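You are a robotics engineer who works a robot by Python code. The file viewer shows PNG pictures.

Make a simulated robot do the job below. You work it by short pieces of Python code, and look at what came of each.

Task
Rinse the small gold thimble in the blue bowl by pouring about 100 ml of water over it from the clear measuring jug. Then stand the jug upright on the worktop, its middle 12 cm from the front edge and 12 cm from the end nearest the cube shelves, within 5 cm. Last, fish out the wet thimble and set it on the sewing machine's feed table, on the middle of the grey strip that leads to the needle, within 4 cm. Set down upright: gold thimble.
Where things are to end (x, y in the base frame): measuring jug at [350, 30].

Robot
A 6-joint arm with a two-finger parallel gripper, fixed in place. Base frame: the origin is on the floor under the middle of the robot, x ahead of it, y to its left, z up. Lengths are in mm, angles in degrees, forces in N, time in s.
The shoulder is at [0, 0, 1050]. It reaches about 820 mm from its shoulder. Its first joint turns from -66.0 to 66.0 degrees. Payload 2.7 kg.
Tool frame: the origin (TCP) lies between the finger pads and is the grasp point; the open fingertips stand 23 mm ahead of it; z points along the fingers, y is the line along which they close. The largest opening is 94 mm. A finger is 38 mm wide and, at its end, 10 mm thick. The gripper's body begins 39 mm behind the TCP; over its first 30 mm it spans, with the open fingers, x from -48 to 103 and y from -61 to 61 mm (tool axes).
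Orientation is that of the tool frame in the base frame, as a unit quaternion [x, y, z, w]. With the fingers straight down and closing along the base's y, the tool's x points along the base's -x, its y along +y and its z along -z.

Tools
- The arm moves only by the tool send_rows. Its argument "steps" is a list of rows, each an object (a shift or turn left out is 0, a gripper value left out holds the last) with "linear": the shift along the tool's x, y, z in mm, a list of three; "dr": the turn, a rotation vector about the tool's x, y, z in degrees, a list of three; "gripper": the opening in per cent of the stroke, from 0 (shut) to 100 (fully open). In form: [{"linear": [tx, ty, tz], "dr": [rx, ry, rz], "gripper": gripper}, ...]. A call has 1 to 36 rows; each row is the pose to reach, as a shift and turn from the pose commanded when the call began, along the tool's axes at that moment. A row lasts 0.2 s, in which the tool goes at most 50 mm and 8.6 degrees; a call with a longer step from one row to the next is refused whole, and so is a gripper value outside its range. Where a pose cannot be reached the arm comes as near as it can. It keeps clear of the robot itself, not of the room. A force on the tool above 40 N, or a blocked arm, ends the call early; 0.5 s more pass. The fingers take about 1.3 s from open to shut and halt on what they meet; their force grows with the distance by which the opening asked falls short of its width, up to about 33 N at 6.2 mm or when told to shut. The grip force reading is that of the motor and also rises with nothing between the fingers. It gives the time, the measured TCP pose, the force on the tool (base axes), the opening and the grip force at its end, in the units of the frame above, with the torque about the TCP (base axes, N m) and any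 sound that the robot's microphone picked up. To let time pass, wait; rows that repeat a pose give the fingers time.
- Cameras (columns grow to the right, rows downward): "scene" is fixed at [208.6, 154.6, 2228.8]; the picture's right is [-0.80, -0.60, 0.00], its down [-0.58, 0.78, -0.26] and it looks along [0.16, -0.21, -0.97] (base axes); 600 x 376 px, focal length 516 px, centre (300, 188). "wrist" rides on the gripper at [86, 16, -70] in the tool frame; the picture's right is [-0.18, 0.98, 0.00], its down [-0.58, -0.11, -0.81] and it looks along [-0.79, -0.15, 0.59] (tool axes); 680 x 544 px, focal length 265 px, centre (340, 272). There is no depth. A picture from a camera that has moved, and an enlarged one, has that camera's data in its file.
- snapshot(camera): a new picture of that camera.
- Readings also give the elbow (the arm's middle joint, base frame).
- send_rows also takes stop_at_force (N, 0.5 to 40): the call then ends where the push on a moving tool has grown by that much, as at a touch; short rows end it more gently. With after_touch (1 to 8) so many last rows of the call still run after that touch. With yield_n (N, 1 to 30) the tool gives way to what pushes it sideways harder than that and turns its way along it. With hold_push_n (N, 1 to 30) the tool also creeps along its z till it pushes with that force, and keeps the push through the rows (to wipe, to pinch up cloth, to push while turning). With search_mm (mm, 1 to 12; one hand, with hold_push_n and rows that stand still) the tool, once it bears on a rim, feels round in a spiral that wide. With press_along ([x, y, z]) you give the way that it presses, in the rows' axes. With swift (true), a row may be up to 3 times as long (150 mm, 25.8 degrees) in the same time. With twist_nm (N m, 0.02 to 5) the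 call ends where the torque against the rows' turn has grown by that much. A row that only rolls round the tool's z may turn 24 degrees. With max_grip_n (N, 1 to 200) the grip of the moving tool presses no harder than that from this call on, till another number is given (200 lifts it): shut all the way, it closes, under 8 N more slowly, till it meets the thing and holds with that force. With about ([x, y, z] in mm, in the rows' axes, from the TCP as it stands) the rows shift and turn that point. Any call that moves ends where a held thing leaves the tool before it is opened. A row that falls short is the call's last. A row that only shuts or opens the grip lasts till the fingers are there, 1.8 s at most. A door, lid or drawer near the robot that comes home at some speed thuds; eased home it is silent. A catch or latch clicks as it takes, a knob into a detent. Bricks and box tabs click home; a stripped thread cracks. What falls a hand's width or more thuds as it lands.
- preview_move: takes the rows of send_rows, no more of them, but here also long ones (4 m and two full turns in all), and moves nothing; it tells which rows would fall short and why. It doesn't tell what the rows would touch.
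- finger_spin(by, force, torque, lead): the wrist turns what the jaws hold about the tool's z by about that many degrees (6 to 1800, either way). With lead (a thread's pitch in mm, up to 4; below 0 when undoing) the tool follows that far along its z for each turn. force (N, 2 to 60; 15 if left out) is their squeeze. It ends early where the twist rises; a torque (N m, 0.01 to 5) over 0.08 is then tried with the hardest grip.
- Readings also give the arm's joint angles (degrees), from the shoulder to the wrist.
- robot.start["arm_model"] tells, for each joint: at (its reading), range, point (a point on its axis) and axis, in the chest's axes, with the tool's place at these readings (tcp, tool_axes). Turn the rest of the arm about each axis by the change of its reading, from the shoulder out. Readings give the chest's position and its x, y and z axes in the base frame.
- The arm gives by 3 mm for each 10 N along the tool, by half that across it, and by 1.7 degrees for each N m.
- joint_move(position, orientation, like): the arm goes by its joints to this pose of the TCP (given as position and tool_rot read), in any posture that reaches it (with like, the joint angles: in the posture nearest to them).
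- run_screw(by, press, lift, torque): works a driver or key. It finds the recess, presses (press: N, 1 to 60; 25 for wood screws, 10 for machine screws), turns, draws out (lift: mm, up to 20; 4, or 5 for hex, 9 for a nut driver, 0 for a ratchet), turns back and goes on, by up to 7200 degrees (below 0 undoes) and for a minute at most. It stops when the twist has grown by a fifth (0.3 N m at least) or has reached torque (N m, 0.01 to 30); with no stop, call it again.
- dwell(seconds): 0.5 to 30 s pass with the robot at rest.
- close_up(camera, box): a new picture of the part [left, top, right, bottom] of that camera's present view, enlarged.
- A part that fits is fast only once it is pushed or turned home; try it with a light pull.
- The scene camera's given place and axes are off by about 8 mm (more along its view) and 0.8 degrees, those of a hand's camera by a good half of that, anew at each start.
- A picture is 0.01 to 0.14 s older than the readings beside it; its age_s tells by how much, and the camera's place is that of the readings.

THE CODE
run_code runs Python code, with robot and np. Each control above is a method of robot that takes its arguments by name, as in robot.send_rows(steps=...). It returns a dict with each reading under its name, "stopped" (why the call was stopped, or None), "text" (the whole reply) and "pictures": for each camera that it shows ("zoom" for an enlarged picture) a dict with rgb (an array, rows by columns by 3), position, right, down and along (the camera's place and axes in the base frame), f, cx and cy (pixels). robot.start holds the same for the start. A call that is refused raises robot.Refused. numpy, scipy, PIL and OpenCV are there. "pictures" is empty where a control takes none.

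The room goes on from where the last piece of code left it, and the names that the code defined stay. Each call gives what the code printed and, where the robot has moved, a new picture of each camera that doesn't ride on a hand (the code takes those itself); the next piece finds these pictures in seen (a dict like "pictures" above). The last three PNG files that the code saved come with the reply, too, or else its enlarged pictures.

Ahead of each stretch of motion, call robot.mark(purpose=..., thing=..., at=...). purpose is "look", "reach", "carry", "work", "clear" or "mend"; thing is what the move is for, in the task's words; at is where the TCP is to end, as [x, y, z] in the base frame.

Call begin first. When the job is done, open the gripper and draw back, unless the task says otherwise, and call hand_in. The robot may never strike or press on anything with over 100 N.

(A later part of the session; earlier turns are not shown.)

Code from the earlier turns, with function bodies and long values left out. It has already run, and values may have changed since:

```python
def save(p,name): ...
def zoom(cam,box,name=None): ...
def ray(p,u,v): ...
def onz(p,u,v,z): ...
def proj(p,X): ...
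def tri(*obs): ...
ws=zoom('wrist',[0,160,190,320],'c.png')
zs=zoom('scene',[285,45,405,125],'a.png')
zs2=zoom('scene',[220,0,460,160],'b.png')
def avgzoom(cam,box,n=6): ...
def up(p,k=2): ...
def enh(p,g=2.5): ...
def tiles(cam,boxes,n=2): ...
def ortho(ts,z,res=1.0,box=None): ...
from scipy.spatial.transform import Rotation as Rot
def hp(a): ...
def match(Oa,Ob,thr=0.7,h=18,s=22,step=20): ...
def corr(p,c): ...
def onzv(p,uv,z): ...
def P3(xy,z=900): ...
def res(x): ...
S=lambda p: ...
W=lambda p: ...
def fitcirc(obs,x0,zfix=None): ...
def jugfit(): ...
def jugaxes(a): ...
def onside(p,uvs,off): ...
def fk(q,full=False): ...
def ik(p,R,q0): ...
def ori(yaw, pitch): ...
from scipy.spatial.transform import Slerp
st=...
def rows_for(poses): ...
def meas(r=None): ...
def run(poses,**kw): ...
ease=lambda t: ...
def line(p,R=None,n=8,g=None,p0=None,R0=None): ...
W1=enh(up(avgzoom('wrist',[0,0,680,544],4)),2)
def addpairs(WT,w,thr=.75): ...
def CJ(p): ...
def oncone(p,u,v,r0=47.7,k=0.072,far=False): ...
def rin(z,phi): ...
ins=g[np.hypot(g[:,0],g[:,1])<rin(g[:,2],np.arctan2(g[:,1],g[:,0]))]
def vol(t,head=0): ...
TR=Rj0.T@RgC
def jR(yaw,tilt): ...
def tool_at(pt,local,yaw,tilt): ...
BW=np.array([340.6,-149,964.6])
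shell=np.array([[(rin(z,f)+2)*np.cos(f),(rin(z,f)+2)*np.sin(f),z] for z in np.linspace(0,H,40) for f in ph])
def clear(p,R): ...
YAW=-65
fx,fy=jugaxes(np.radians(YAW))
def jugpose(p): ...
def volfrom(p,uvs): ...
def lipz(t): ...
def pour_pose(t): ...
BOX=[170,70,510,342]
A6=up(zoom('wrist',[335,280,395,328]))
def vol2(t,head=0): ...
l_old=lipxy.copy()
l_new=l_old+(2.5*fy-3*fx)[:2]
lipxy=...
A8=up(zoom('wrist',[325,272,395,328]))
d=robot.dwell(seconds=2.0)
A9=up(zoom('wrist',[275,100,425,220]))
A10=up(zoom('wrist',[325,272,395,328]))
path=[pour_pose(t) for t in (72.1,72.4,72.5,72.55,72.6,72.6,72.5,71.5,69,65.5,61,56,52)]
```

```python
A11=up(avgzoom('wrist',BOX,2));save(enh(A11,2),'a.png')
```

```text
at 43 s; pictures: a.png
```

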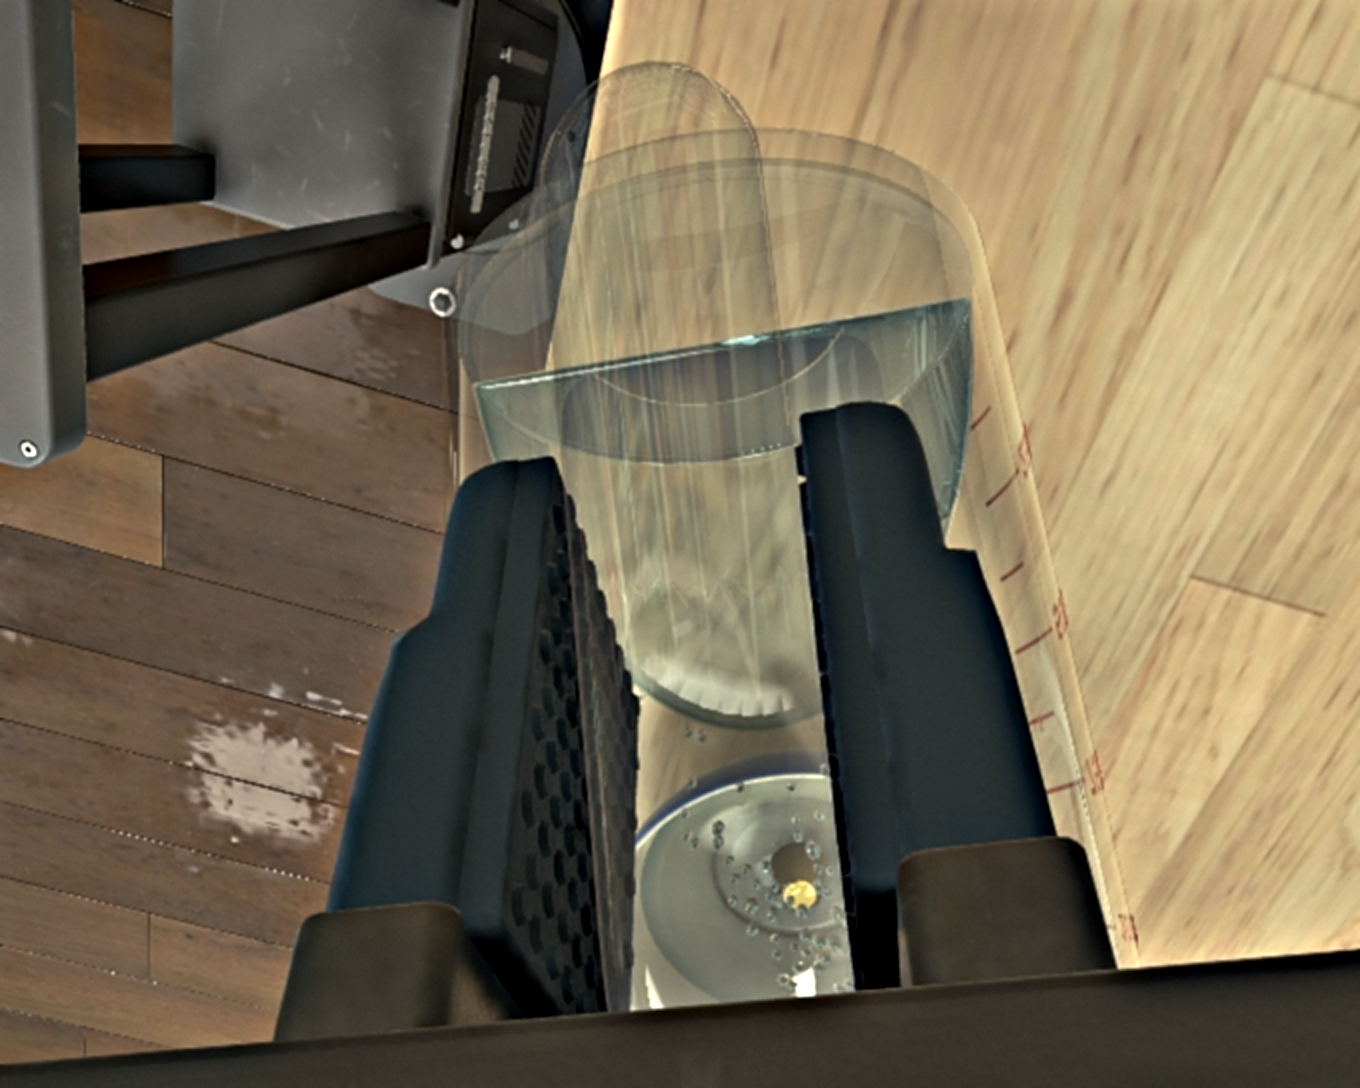

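```python
volfrom(A11,[(477,383),(968,298),(700,342)])
o,R=jugpose(A11);X=oncone(A11,755,730,far=True);v=((ins@R[2])<X@R[2]).sum()/1e3;print(X,v)
assert 95<v<118
pS=st['p'].copy();pD,RD,_=tool_at([348.5,28.5,909.4],np.zeros(3),YAW,0);pE=pD+[0,0,6]
n=16;path=[]
for t in np.arange(1,n+1)/n:
    s=ease(t);tilt=52*(1-ease(min(t/.8,1)))
    p=(1-s)**3*pS+3*s*(1-s)**2*(pS+[5,70,-10])+3*s*s*(1-s)*(pE+[0,0,50])+s**3*pE
    path.append((p,jR(YAW,tilt)@TR,None))
q=st['r']['joint angles'];C=[]
for p,R,_ in path:
    q,e=ik(p,R,q);C.append(clear(p,R));print(p.round(),C[-1],q.round(),round(e))
print(robot.preview_move(steps=rows_for(path))['text'],pD)
assert np.array(C)[:,1].min()>20 and np.array(C)[:,0].min()>=5
robot.mark(purpose='carry',thing='measuring jug',at=pD.tolist())
r=run(path)
r=run([(pD+[0,0,z],RD,None) for z in (4,2,.5,-.6)],stop_at_force=4)
save(enh(up(avgzoom('wrist',BOX,3)),2),'a.png')
```

```text
tilt 52.14 edge x [0.48 1.71 0.24] lip [ 337.76 -133.57 1020.04] level-lip -30.8 vol 103.326
[52.7  -2.73 70.49] 101.029
[ 277.   -9. 1119.] [ 36.  31. 123.] [  4.  -5.   0. 114.  19.  82.  57.] 0
[ 277.   -2. 1118.] [ 36.  33. 126.] [  1.  -6.   0. 115.  17.  80.  60.] 0
[ 279.    8. 1116.] [ 36.  36. 131.] [ -3.  -7.   0. 116.  14.  77.  64.] 0
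[ 280.   20. 1112.] [ 35.  39. 139.] [ -8.  -8.   0. 118.  10.  74.  70.] 0
[ 283.   34. 1107.] [ 35.  43. 149.] [-14.  -9.   0. 120.   5.  70.  77.] 0
[ 286.   49. 1100.] [ 36.  47. 161.] [-20.  -9.   0. 122.  -2.  67.  86.] 0
[ 290.   64. 1092.] [ 37.  51. 174.] [-26.  -8.   0. 124.  -8.  64.  95.] 0
[ 294.   77. 1082.] [ 37.  54. 187.] [-31.  -6.   0. 125. -15.  63. 103.] 0
[ 298.   88. 1071.] [ 37.  57. 199.] [-35.  -3.   0. 126. -21.  62. 111.] 0
[ 302.   97. 1060.] [ 36.  59. 206.] [-38.  -0.   0. 127. -26.  62. 118.] 0
[ 305.  104. 1049.] [ 33.  61. 209.] [-40.   2.   0. 128. -30.  61. 123.] 0
[ 306.  109. 1038.] [ 28.  62. 210.] [-42.   5.   0. 128. -33.  61. 126.] 0
[ 308.  111. 1029.] [ 20.  63. 211.] [-42.   6.   0. 129. -34.  59. 128.] 0
[ 308.  112. 1021.] [ 13.  64. 212.] [-42.   7.   0. 129. -34.  58. 129.] 0
[ 308.  112. 1017.] [  8.  64. 212.] [-42.   8.   0. 130. -35.  57. 130.] 0
[ 308.  112. 1015.] [  6.  64. 212.] [-42.   8.   0. 130. -35.  57. 130.] 0
every row is in reach [ 308.21  112.31 1009.  ]
time: 46.3
position: [311.8, 114.2, 1014.1]
tool_rot: [0.521, 0.815, -0.137, 0.216]
force: [0.0, 0.5, -2.4]
ft_torque: [0.19, 0.08, 0.02]
grip_width: 21.9
grasp_force: 32.7
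joint angles: [-41.8, 8.5, 0.0, 128.9, -34.2, 57.1, 129.7]
elbow: [57.4, 50.5, 1363.2]
joints allow a turn about the tool's z of: [40.0, -300.0]
chest position: [0.3, 0.1, 1049.6]
chest axes: [[1.0, 0.0, 0.0], [0.0, 1.0, 0.0], [0.0, 0.0, 1.0]]
err [ 3.6  1.9 -0.9] [ 0.38  0.07 -0.15]
time: 47.4
position: [310.1, 114.2, 1008.5]
tool_rot: [0.521, 0.815, -0.137, 0.216]
force: [0.2, 0.2, -2.5]
ft_torque: [0.23, 0.1, -0.01]
grip_width: 21.9
grasp_force: 32.8
joint angles: [-41.6, 9.2, 0.0, 129.4, -34.8, 56.0, 130.4]
elbow: [60.4, 50.2, 1361.9]
joints allow a turn about the tool's z of: [40.0, -300.0]
chest position: [0.3, 0.1, 1049.6]
chest axes: [[1.0, 0.0, 0.0], [0.0, 1.0, 0.0], [0.0, 0.0, 1.0]]
err [1.9 1.9 0.1] [ 0.38  0.07 -0.15]
at 47 s; pictures: scene, a.png
```

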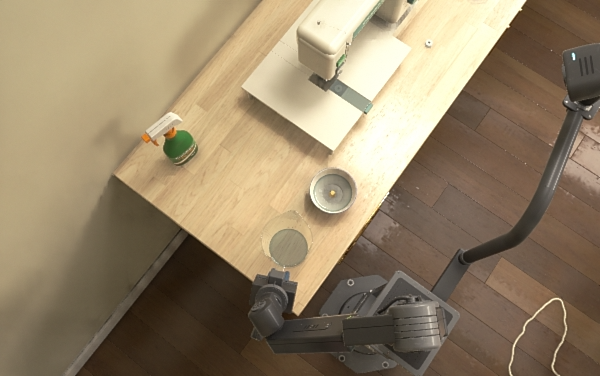

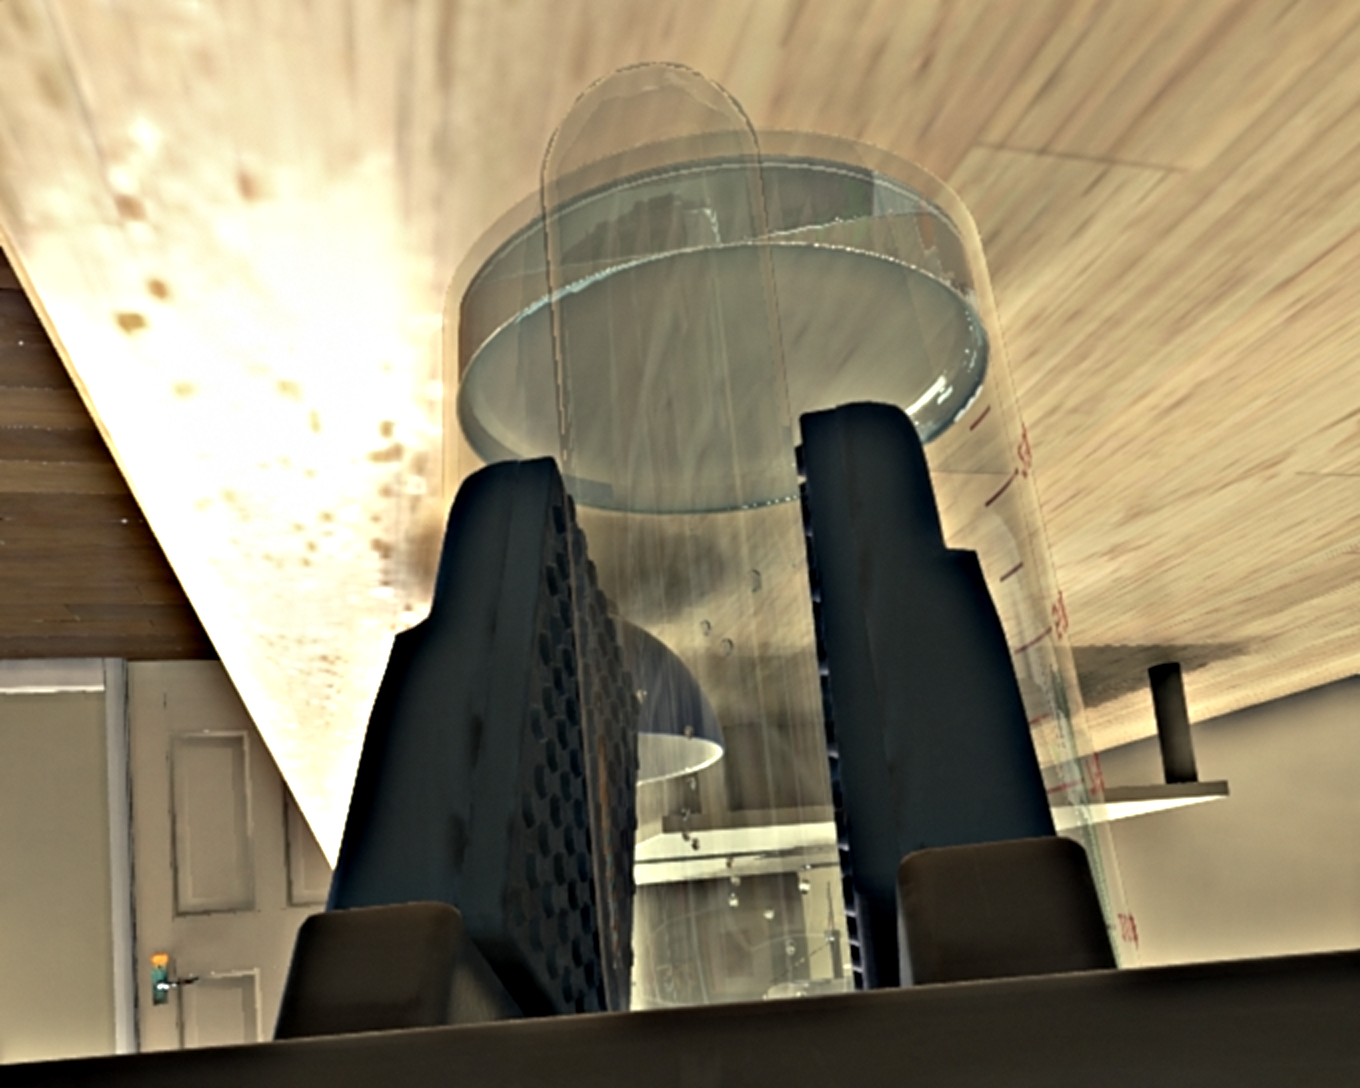

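```python
p=st['p'].copy()
r=run([(p+[0,0,z],RD,None) for z in (-.6,-1.2,-1.8,-2.3)],stop_at_force=2.5)
B1=up(avgzoom('scene',[290,160,380,222],3));save(B1,'a.png')
print(onzv(S(zs),[(222,209),(262,159),(424,264),(384,316)],977))
```

```text
time: 49.0
position: [309.4, 113.9, 1008.4]
tool_rot: [0.52, 0.815, -0.137, 0.216]
force: [-0.1, 0.1, -1.8]
ft_torque: [0.12, 0.01, 0.01]
grip_width: 21.9
grasp_force: 33.1
joint angles: [-41.8, 9.1, 0.0, 129.7, -34.9, 56.0, 130.7]
elbow: [57.0, 50.7, 1363.8]
joints allow a turn about the tool's z of: [40.0, -300.0]
chest position: [0.3, 0.1, 1049.6]
chest axes: [[1.0, 0.0, 0.0], [0.0, 1.0, 0.0], [0.0, 0.0, 1.0]]
stopped in row 4: the force on the tool changed by as much as was asked; the commanded pose now lies on the row's line, as far along as the tool got
err [0. 0. 0.] [0. 0. 0.]
[[ 510.59 -361.29  977.  ]
 [ 510.48 -399.64  977.  ]
 [ 400.47 -401.46  977.  ]
 [ 400.5  -362.59  977.  ]]
at 49 s; pictures: scene, a.png
```

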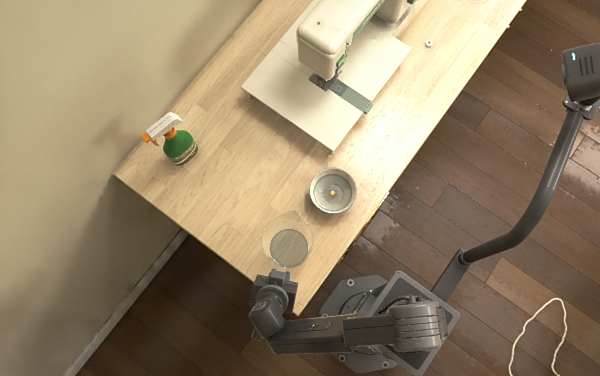

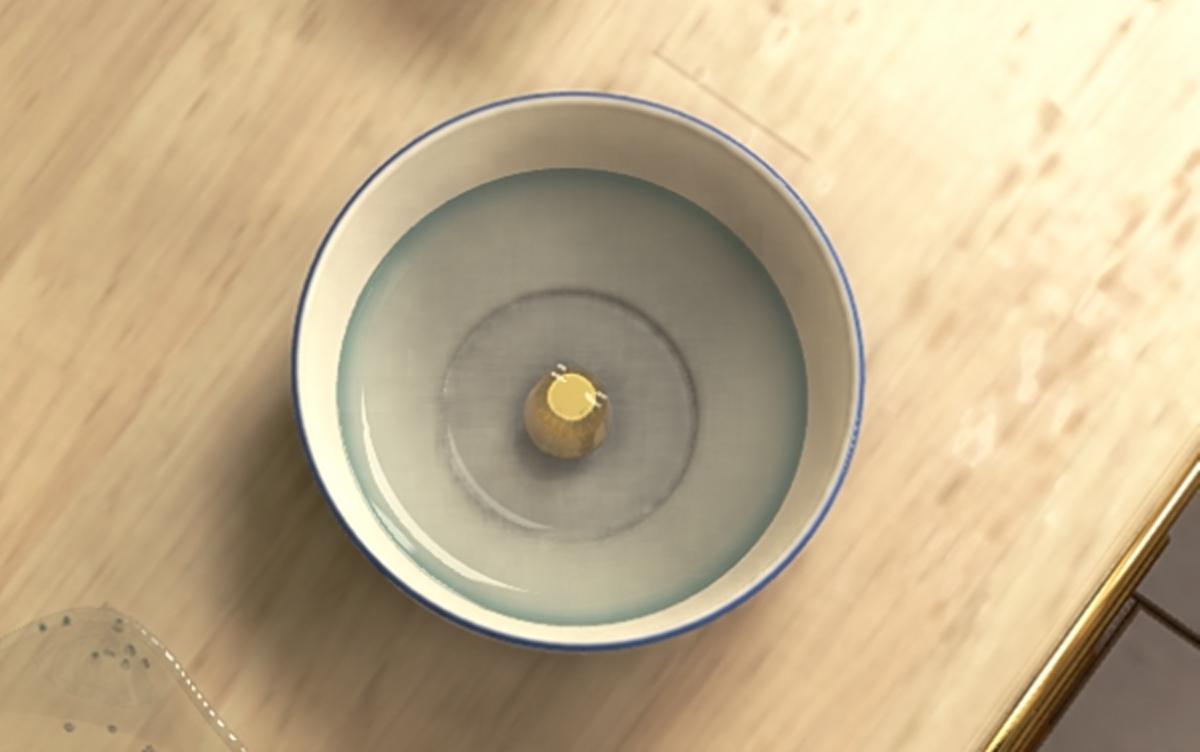

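```python
Z1=up(avgzoom('scene',[285,15,385,100],3));save(Z1,'a.png')
print('front-left-bottom',tri((S(zs),222,165),(W(W1),25,590)),tri((S(zs),222,165),(W(ws),62,396)))
print('back-left-bottom',tri((S(zs),82,80),(W(W1),222,592)),tri((S(zs),82,80),(W(ws),252,492)))
print('front-left-top',tri((S(zs),235,47),(W(W1),22,808)))
print('plate',tri((S(zs),212,220),(W(ws),180,268)),'corner',tri((S(zs2),285,352),(W(ws),141,33)))
print('strip mid-edge',tri((S(zs),281,247),(W(ws),70,211)),tri((S(zs),316,195),(W(ws),12,222)))
print('thimble',onzv(S(B1),[(571,396)],936.7),onzv(S(B1),[(567,418),(524,418),(610,418)],915.3))
for z in (936,938,940):print(fitcirc([(S(B1),[(565,168),(337,395),(575,625),(808,400),(405,235),(740,558)])],[340,-150,z,48],z))
print(fitcirc([(S(B1),[(575,93),(293,370),(580,650),(864,375)])],[340,-150,964.6,60],964.6))
```

```text
front-left-bottom (array([ 502.7, -347.2, 1062.5]), [2.3, 2.3]) (array([ 505.5, -346.1, 1062.5]), [0.7, 0.7])
back-left-bottom (array([ 592.6, -341.7, 1063.9]), [0.7, 0.7]) (array([ 591.5, -341.3, 1065.4]), [1.2, 1.2])
front-left-top (array([ 506.6, -352.3, 1175.4]), [1.3, 1.3])
plate (array([ 510.3, -351.3,  980.2]), [0.1, 0.1]) corner (array([ 401.2, -233.3,  977.1]), [0.1, 0.1])
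strip mid-edge (array([ 469.3, -361. ,  980.4]), [0.6, 0.6]) (array([ 471.6, -399.3,  978.6]), [1.2, 1.2])
thimble [[ 341.31 -149.61  936.7 ]] [[ 341.31 -150.18  915.3 ]
 [ 348.77 -144.62  915.3 ]
 [ 333.84 -155.73  915.3 ]]
(array([ 341.3, -150.3, 1944.2,   50.1]), 0.11)
(array([ 341.1, -149.8, 1948.1,   50.1]), 0.11)
(array([ 340.9, -149.3,  940.2,   50. ]), 0.11)
(array([ 340.7, -148.8,  964.6,   59.8]), 0.21)
at 49 s; pictures: a.png
```

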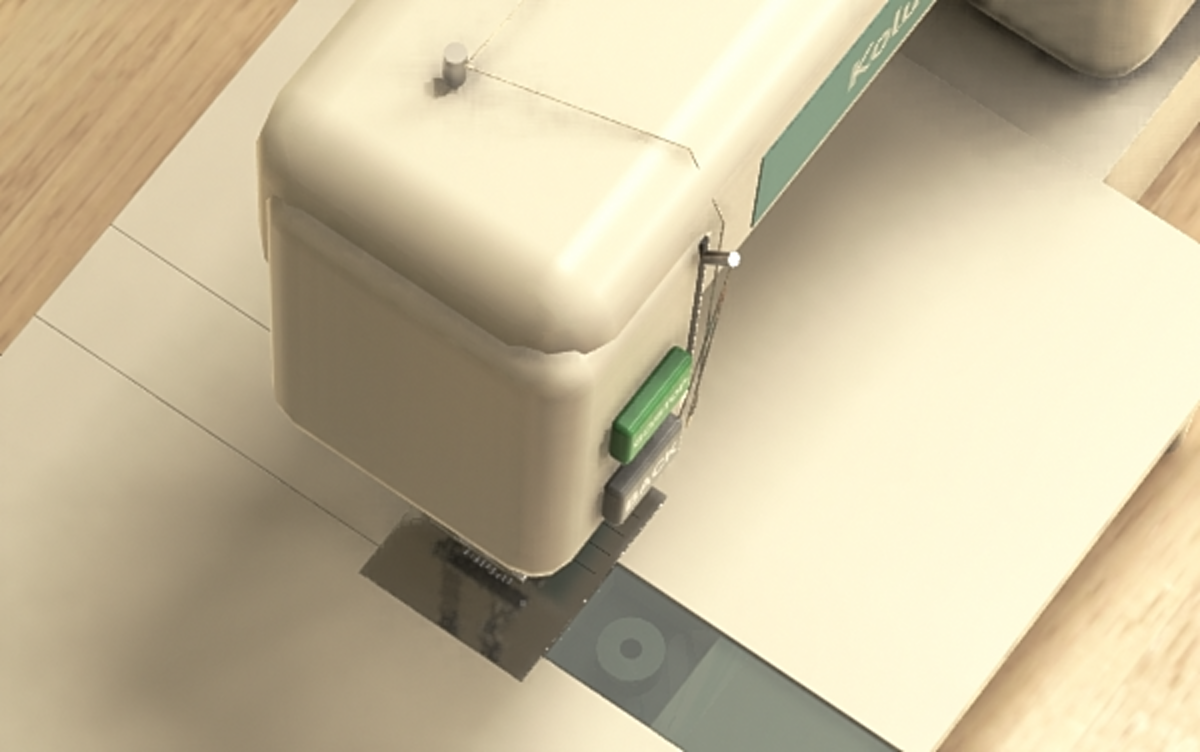

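```python
from scipy.interpolate import CubicSpline
def spline(pts,n):
    pts=np.array(pts,float);s=np.r_[0,np.cumsum(np.linalg.norm(np.diff(pts,axis=0),axis=1))];s/=s[-1]
    u=ease(np.arange(1,n+1)/n);return CubicSpline(s,pts,bc_type='natural')(u),u
TH=np.array([341.5,-149.6,936.7]);Rt=ori(0,72)
Pt=np.array([TH[0]-2,TH[1],946.0]);preT=Pt+[0,0,45]
pS,RS=st['p'].copy(),st['R'].copy()
P,U=spline([pS,pS-45*RS[:,2],pS-80*RS[:,2]+[0,0,10],[300,105,1125],[322,-20,1125],[336,-120,1095],preT+[0,0,45],preT],20)
sl=Slerp([0,1],Rot.from_matrix([RS,Rt]))
path=[(p,sl(ease(np.clip((u-.15)/.68,0,1))).as_matrix(),48 if u<.3 else 33) for p,u in zip(P,U)]
# hand against the standing jug
hand=np.array([[x,y,z] for x in(-19,0,19) for y in(-33,-22,22,33) for z in(23,0,-20)]+[[x,y,-39] for x in(-48,0,50,103) for y in(-61,0,61)])
jw=np.vstack([shell,[[x,0,138] for x in range(-98,-55,5)]])@jR(YAW,0).T+[350,30,909]
q=st['r']['joint angles'];D=[]
for p,R,_ in path:
    q,e=ik(p,R,q);D.append(np.linalg.norm((hand@R.T+p)[:,None]-jw[None],axis=2).min());print(p.round(),round(D[-1]),q.round(),round(e))
print(robot.preview_move(steps=rows_for(path))['text'])
assert min(D[5:])>20
robot.mark(purpose='clear',thing='measuring jug',at=(pS-80*RS[:,2]).tolist())
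r=run([(pS,RS,48)])
robot.mark(purpose='reach',thing='gold thimble',at=Pt.tolist())
r=run(path)
T1=up(avgzoom('wrist',[190,20,490,260],3));save(T1,'a.png')
J5=enh(up(avgzoom('scene',[240,195,340,290],4)));save(J5,'b.png')
```

```text
[ 309.  115. 1011.] 14 [-42.   9.   0. 130. -34.  57. 130.] 0
[ 307.  120. 1020.] 18 [-43.   8.   0. 129. -34.  58. 130.] 0
[ 303.  127. 1034.] 21 [-44.   6.   0. 127. -32.  61. 129.] 0
[ 299.  137. 1053.] 21 [-46.   5.   0. 125. -30.  65. 128.] 0
[ 294.  149. 1077.] 29 [-48.   3.   0. 121. -29.  70. 127.] 0
[ 293.  143. 1101.] 43 [-48.   1.   0. 120. -28.  73. 123.] 0
[ 298.  115. 1121.] 46 [-44.  -4.   0. 121. -29.  73. 113.] 0
[ 305.   79. 1132.] 50 [-37.  -9.   0. 123. -30.  69. 100.] 0
[ 311.   44. 1133.] 51 [-29. -13.   0. 126. -28.  62.  83.] 0
[ 317.    9. 1129.] 47 [-20. -14.   0. 127. -23.  56.  62.] 0
[ 323.  -28. 1124.] 43 [-10. -14.   0. 126. -15.  51.  38.] 0
[ 329.  -65. 1119.] 36 [  0. -12.   0. 124.  -6.  49.  14.] 0
[ 333.  -98. 1109.] 46 [  9.  -8.   0. 121.   1.  49.  -5.] 0
[ 336. -124. 1092.] 60 [ 14.  -4.   0. 119.   6.  47. -17.] 0
[ 338. -140. 1067.] 71 [ 17.  -1.   0. 120.   8.  43. -22.] 0
[ 339. -149. 1042.] 64 [ 19.   2.   0. 122.   9.  39. -25.] 0
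[ 340. -151. 1021.] 57 [ 19.   5.   0. 123.  10.  35. -27.] 0
[ 340. -151. 1005.] 54 [ 19.   7.   0. 124.  11.  32. -28.] 0
[ 340. -150.  995.] 54 [ 19.   8.   0. 125.  12.  31. -28.] 0
[ 340. -150.  991.] 54 [ 19.   8.   0. 125.  12.  30. -28.] 0
every row is in reach
time: 49.7
position: [309.4, 114.0, 1008.5]
tool_rot: [0.52, 0.815, -0.137, 0.216]
force: [-0.4, 0.0, 0.3]
mean force: [-0.03, -0.21, -0.59]
ft_torque: [0.05, 0.0, 0.04]
grip_width: 44.9
grasp_force: 0.0
joint angles: [-41.8, 9.1, 0.0, 129.7, -34.9, 56.0, 130.7]
elbow: [57.0, 50.7, 1363.8]
joints allow a turn about the tool's z of: [40.0, -300.0]
chest position: [0.3, 0.1, 1049.6]
chest axes: [[1.0, 0.0, 0.0], [0.0, 1.0, 0.0], [0.0, 0.0, 1.0]]
err [0.  0.1 0.1] [0. 0. 0.]
Traceback (most recent call last):
  File "code31", line 22, in <module>
    r=run(path)
  File "code11", line 13, in run
    r=robot.send_rows(steps=rows_for(poses),**kw);st['r']=r
Refused: row 9 steps farther than a row can; nothing moved
at 50 s; pictures: scene
```

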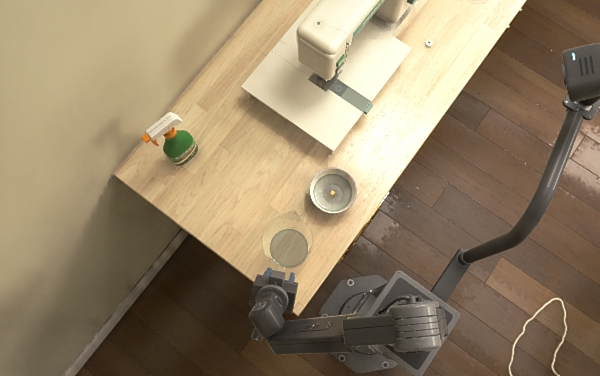

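```python
P,U=spline([pS,pS-45*RS[:,2],pS-80*RS[:,2]+[0,0,10],[300,105,1125],[322,-20,1125],[336,-120,1095],preT+[0,0,45],preT],24)
def f(u):
    x=np.clip((u-.14)/.72,0,1);return .5*x+.5*ease(x)
path=[(p,sl(f(u)).as_matrix(),48 if u<.3 else 33) for p,u in zip(P,U)]
def maxstep(path):
    a=[(st['p'],st['R'])]+[x[:2] for x in path]
    return max(np.linalg.norm(x[0]-y[0]) for x,y in zip(a,a[1:])),max(np.degrees(Rot.from_matrix(x[1].T@y[1]).magnitude()) for x,y in zip(a,a[1:]))
D=[np.linalg.norm((hand@R.T+p)[:,None]-jw[None],axis=2).min() for p,R,_ in path];print(np.round(D),maxstep(path))
assert min(D[6:])>20
robot.mark(purpose='reach',thing='gold thimble',at=Pt.tolist())
r=run(path)
T1=up(avgzoom('wrist',[190,20,490,260],3));save(T1,'a.png')
J5=enh(up(avgzoom('scene',[240,195,340,290],4)));save(J5,'b.png')
```

```text
[14. 16. 20. 21. 21. 30. 42. 46. 51. 49. 50. 47. 46. 38. 38. 50. 63. 71. 65. 59. 55. 54. 54. 54.] (np.float64(32.07240166411325), np.float64(7.100553506805814))
time: 54.8
position: [339.9, -148.1, 989.9]
tool_rot: [0.002, 0.987, -0.001, 0.158]
force: [0.5, -1.2, -0.9]
ft_torque: [-0.03, 0.03, -0.01]
grip_width: 30.8
grasp_force: 0.1
joint angles: [18.9, 8.6, 0.0, 125.4, 11.5, 29.3, -28.0]
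elbow: [69.3, -27.2, 1363.6]
joints allow a turn about the tool's z of: [200.0, -140.0]
chest position: [0.3, 0.1, 1049.6]
chest axes: [[1.0, 0.0, 0.0], [0.0, 1.0, 0.0], [0.0, 0.0, 1.0]]
err [ 0.4  1.5 -1.1] [-0.08 -0.19 -0.24]
at 55 s; pictures: scene, a.png, b.png
```

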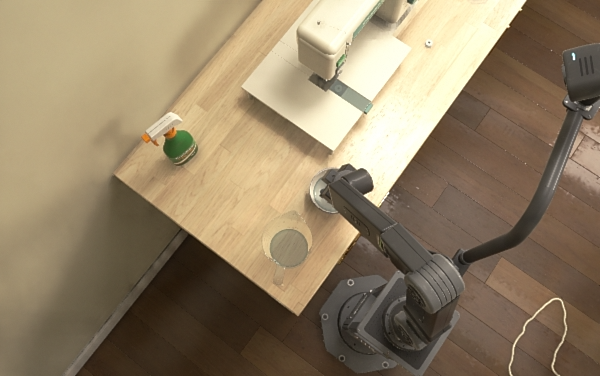

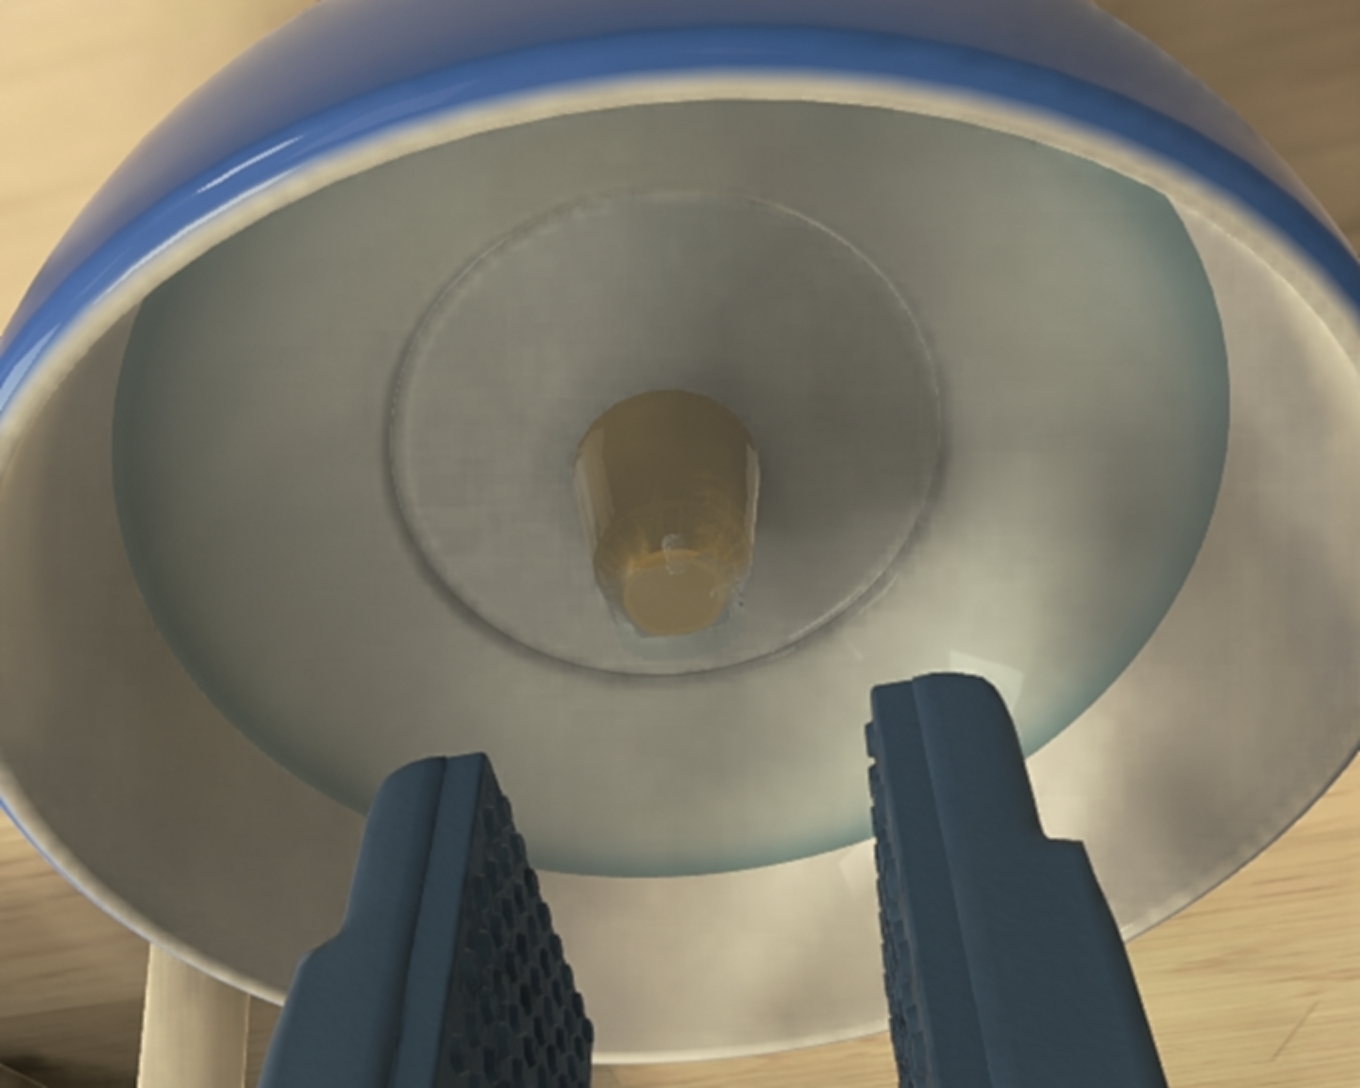

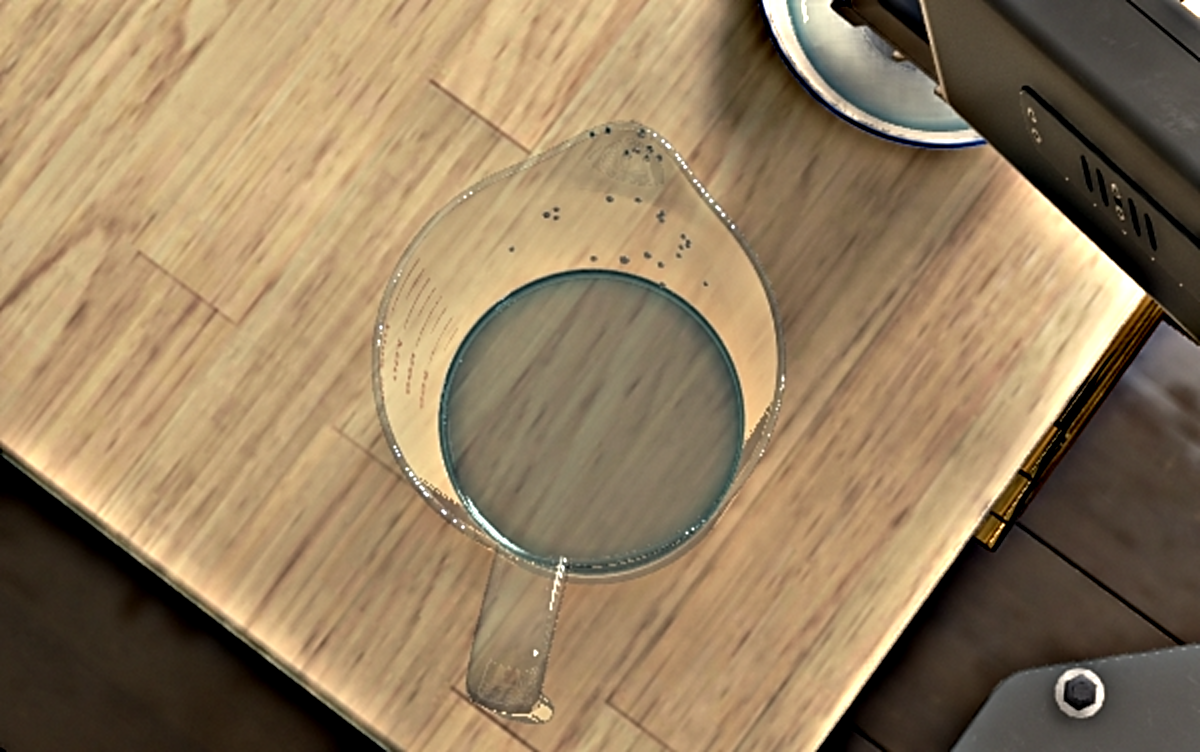

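```python
print('jug',fitcirc([(S(J5),[(592,269),(440,420),(744,420),(590,572)])],[350,30,927,49],927))
print('thimble top',tri((W(T1),672,595),(S(B1),571,396)),onzv(W(T1),[(672,595)],938))
print('water',fitcirc([(W(T1),[(112,440),(650,877),(1229,400),(200,690),(1130,650),(1170,198),(143,300)]),(S(B1),[(565,168),(337,395),(575,625),(808,400),(405,235),(740,558)])],[340,-150,941,50]))
print('water wrist only',fitcirc([(W(T1),[(112,440),(650,877),(1229,400),(200,690),(1130,650),(1170,198),(143,300)])],[340,-150,941,50],941))
pT,RT=meas()
for uv,y in [((485,753),-15.4),((872,688),15.4)]:
    o,d=ray(W(T1),*uv);o=RT.T@(o-pT);d=RT.T@d;print(o+d*(23-o[2])/d[2])
```

```text
jug (array([346.4,  31.3, 927. ,  48.7]), 0.01)
thimble top (array([ 341.1, -148.6,  937.8]), [0.7, 0.7]) [[ 340.69 -147.89  938.  ]]
water (array([ 340.9, -148.4,  939.4,   50.1]), 0.61)
water wrist only (array([ 338.9, -147.6,  941. ,   49.3]), 0.37)
[ 19.16 -15.07  23.  ]
[19.36 17.61 23.  ]
at 55 s; pictures: none, as the robot has not moved
```

```python
st['p'],_=meas()
Pt=np.array([339.5,-149.2,946.5])
robot.mark(purpose='reach',thing='gold thimble',at=Pt.tolist())
r=run(line(Pt,n=6),stop_at_force=4)
if not r['stopped']:
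    r=run([(st['p'],st['R'],0)],max_grip_n=12)
T2=up(avgzoom('wrist',[220,110,460,302],3));save(T2,'a.png')
```

```text
time: 57.0
position: [340.7, -150.7, 946.6]
tool_rot: [0.002, 0.987, -0.001, 0.159]
force: [-0.7, -0.2, -0.8]
ft_torque: [0.02, 0.02, 0.02]
grip_width: 30.8
grasp_force: 0.1
joint angles: [19.2, 15.0, 0.0, 126.6, 15.4, 21.8, -32.6]
elbow: [105.0, -35.2, 1356.7]
joints allow a turn about the tool's z of: [200.0, -140.0]
chest position: [0.3, 0.1, 1049.6]
chest axes: [[1.0, 0.0, 0.0], [0.0, 1.0, 0.0], [0.0, 0.0, 1.0]]
err [ 1.2 -1.5  0.1] [-0.08 -0.3  -0.24]
time: 58.9
position: [340.8, -150.7, 946.5]
tool_rot: [0.002, 0.987, -0.001, 0.159]
force: [0.1, 0.0, -0.8]
mean force: [0.04, -0.26, 0.36]
ft_torque: [-0.01, -0.01, -0.01]
grip_width: 16.6
grasp_force: 9.7
joint angles: [19.2, 15.1, 0.0, 126.6, 15.4, 21.7, -32.7]
elbow: [105.0, -35.2, 1356.7]
joints allow a turn about the tool's z of: [200.0, -140.0]
chest position: [0.3, 0.1, 1049.6]
chest axes: [[1.0, 0.0, 0.0], [0.0, 1.0, 0.0], [0.0, 0.0, 1.0]]
err [ 1.3 -1.5  0. ] [-0.08 -0.3  -0.24]
at 59 s; pictures: scene, a.png
```

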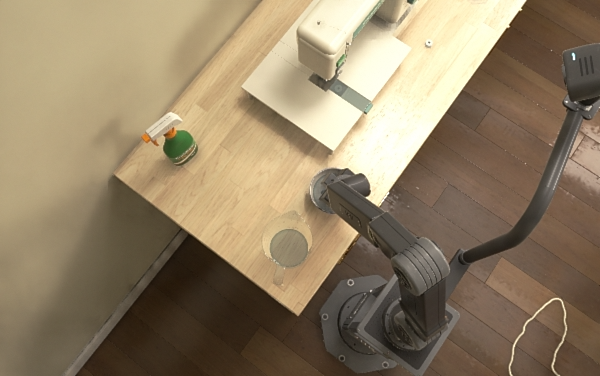

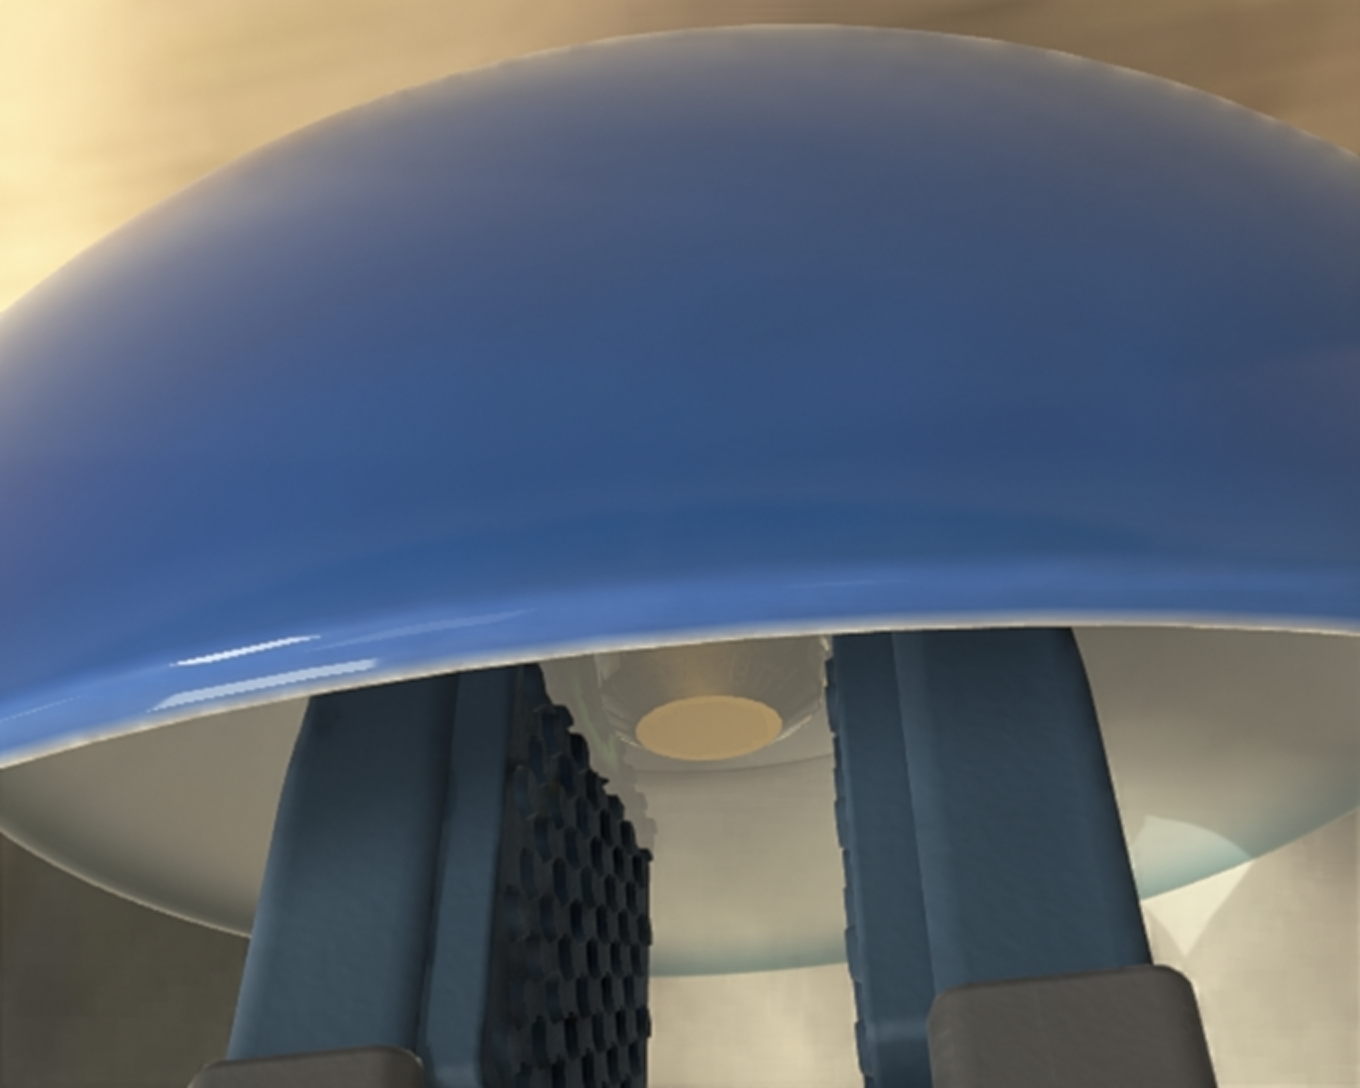

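```python
pGt,RGt=meas()
robot.mark(purpose='carry',thing='gold thimble',at=[452,-381,1011])
r=run(line(st['p']+[0,-5,85],n=7))
T3=up(avgzoom('wrist',[220,110,460,302],3));save(T3,'a.png')
T4=up(avgzoom('wrist',[0,0,680,544],2));save(T4,'b.png')
Z2=up(avgzoom('scene',[280,120,420,215],2));save(Z2,'c.png')
```

```text
time: 60.6
position: [339.6, -155.6, 1034.3]
tool_rot: [0.002, 0.987, -0.002, 0.159]
force: [-0.2, 1.5, 0.3]
ft_torque: [0.0, 0.03, 0.0]
grip_width: 16.6
grasp_force: 9.7
joint angles: [19.9, 3.8, 0.0, 121.8, 9.6, 37.5, -26.5]
elbow: [46.7, -16.0, 1367.2]
joints allow a turn about the tool's z of: [200.0, -140.0]
chest position: [0.3, 0.1, 1049.6]
chest axes: [[1.0, 0.0, 0.0], [0.0, 1.0, 0.0], [0.0, 0.0, 1.0]]
err [ 0.1 -1.4  2.8] [-0.19 -0.3  -0.26]
at 61 s; pictures: scene, a.png, b.png, c.png
```

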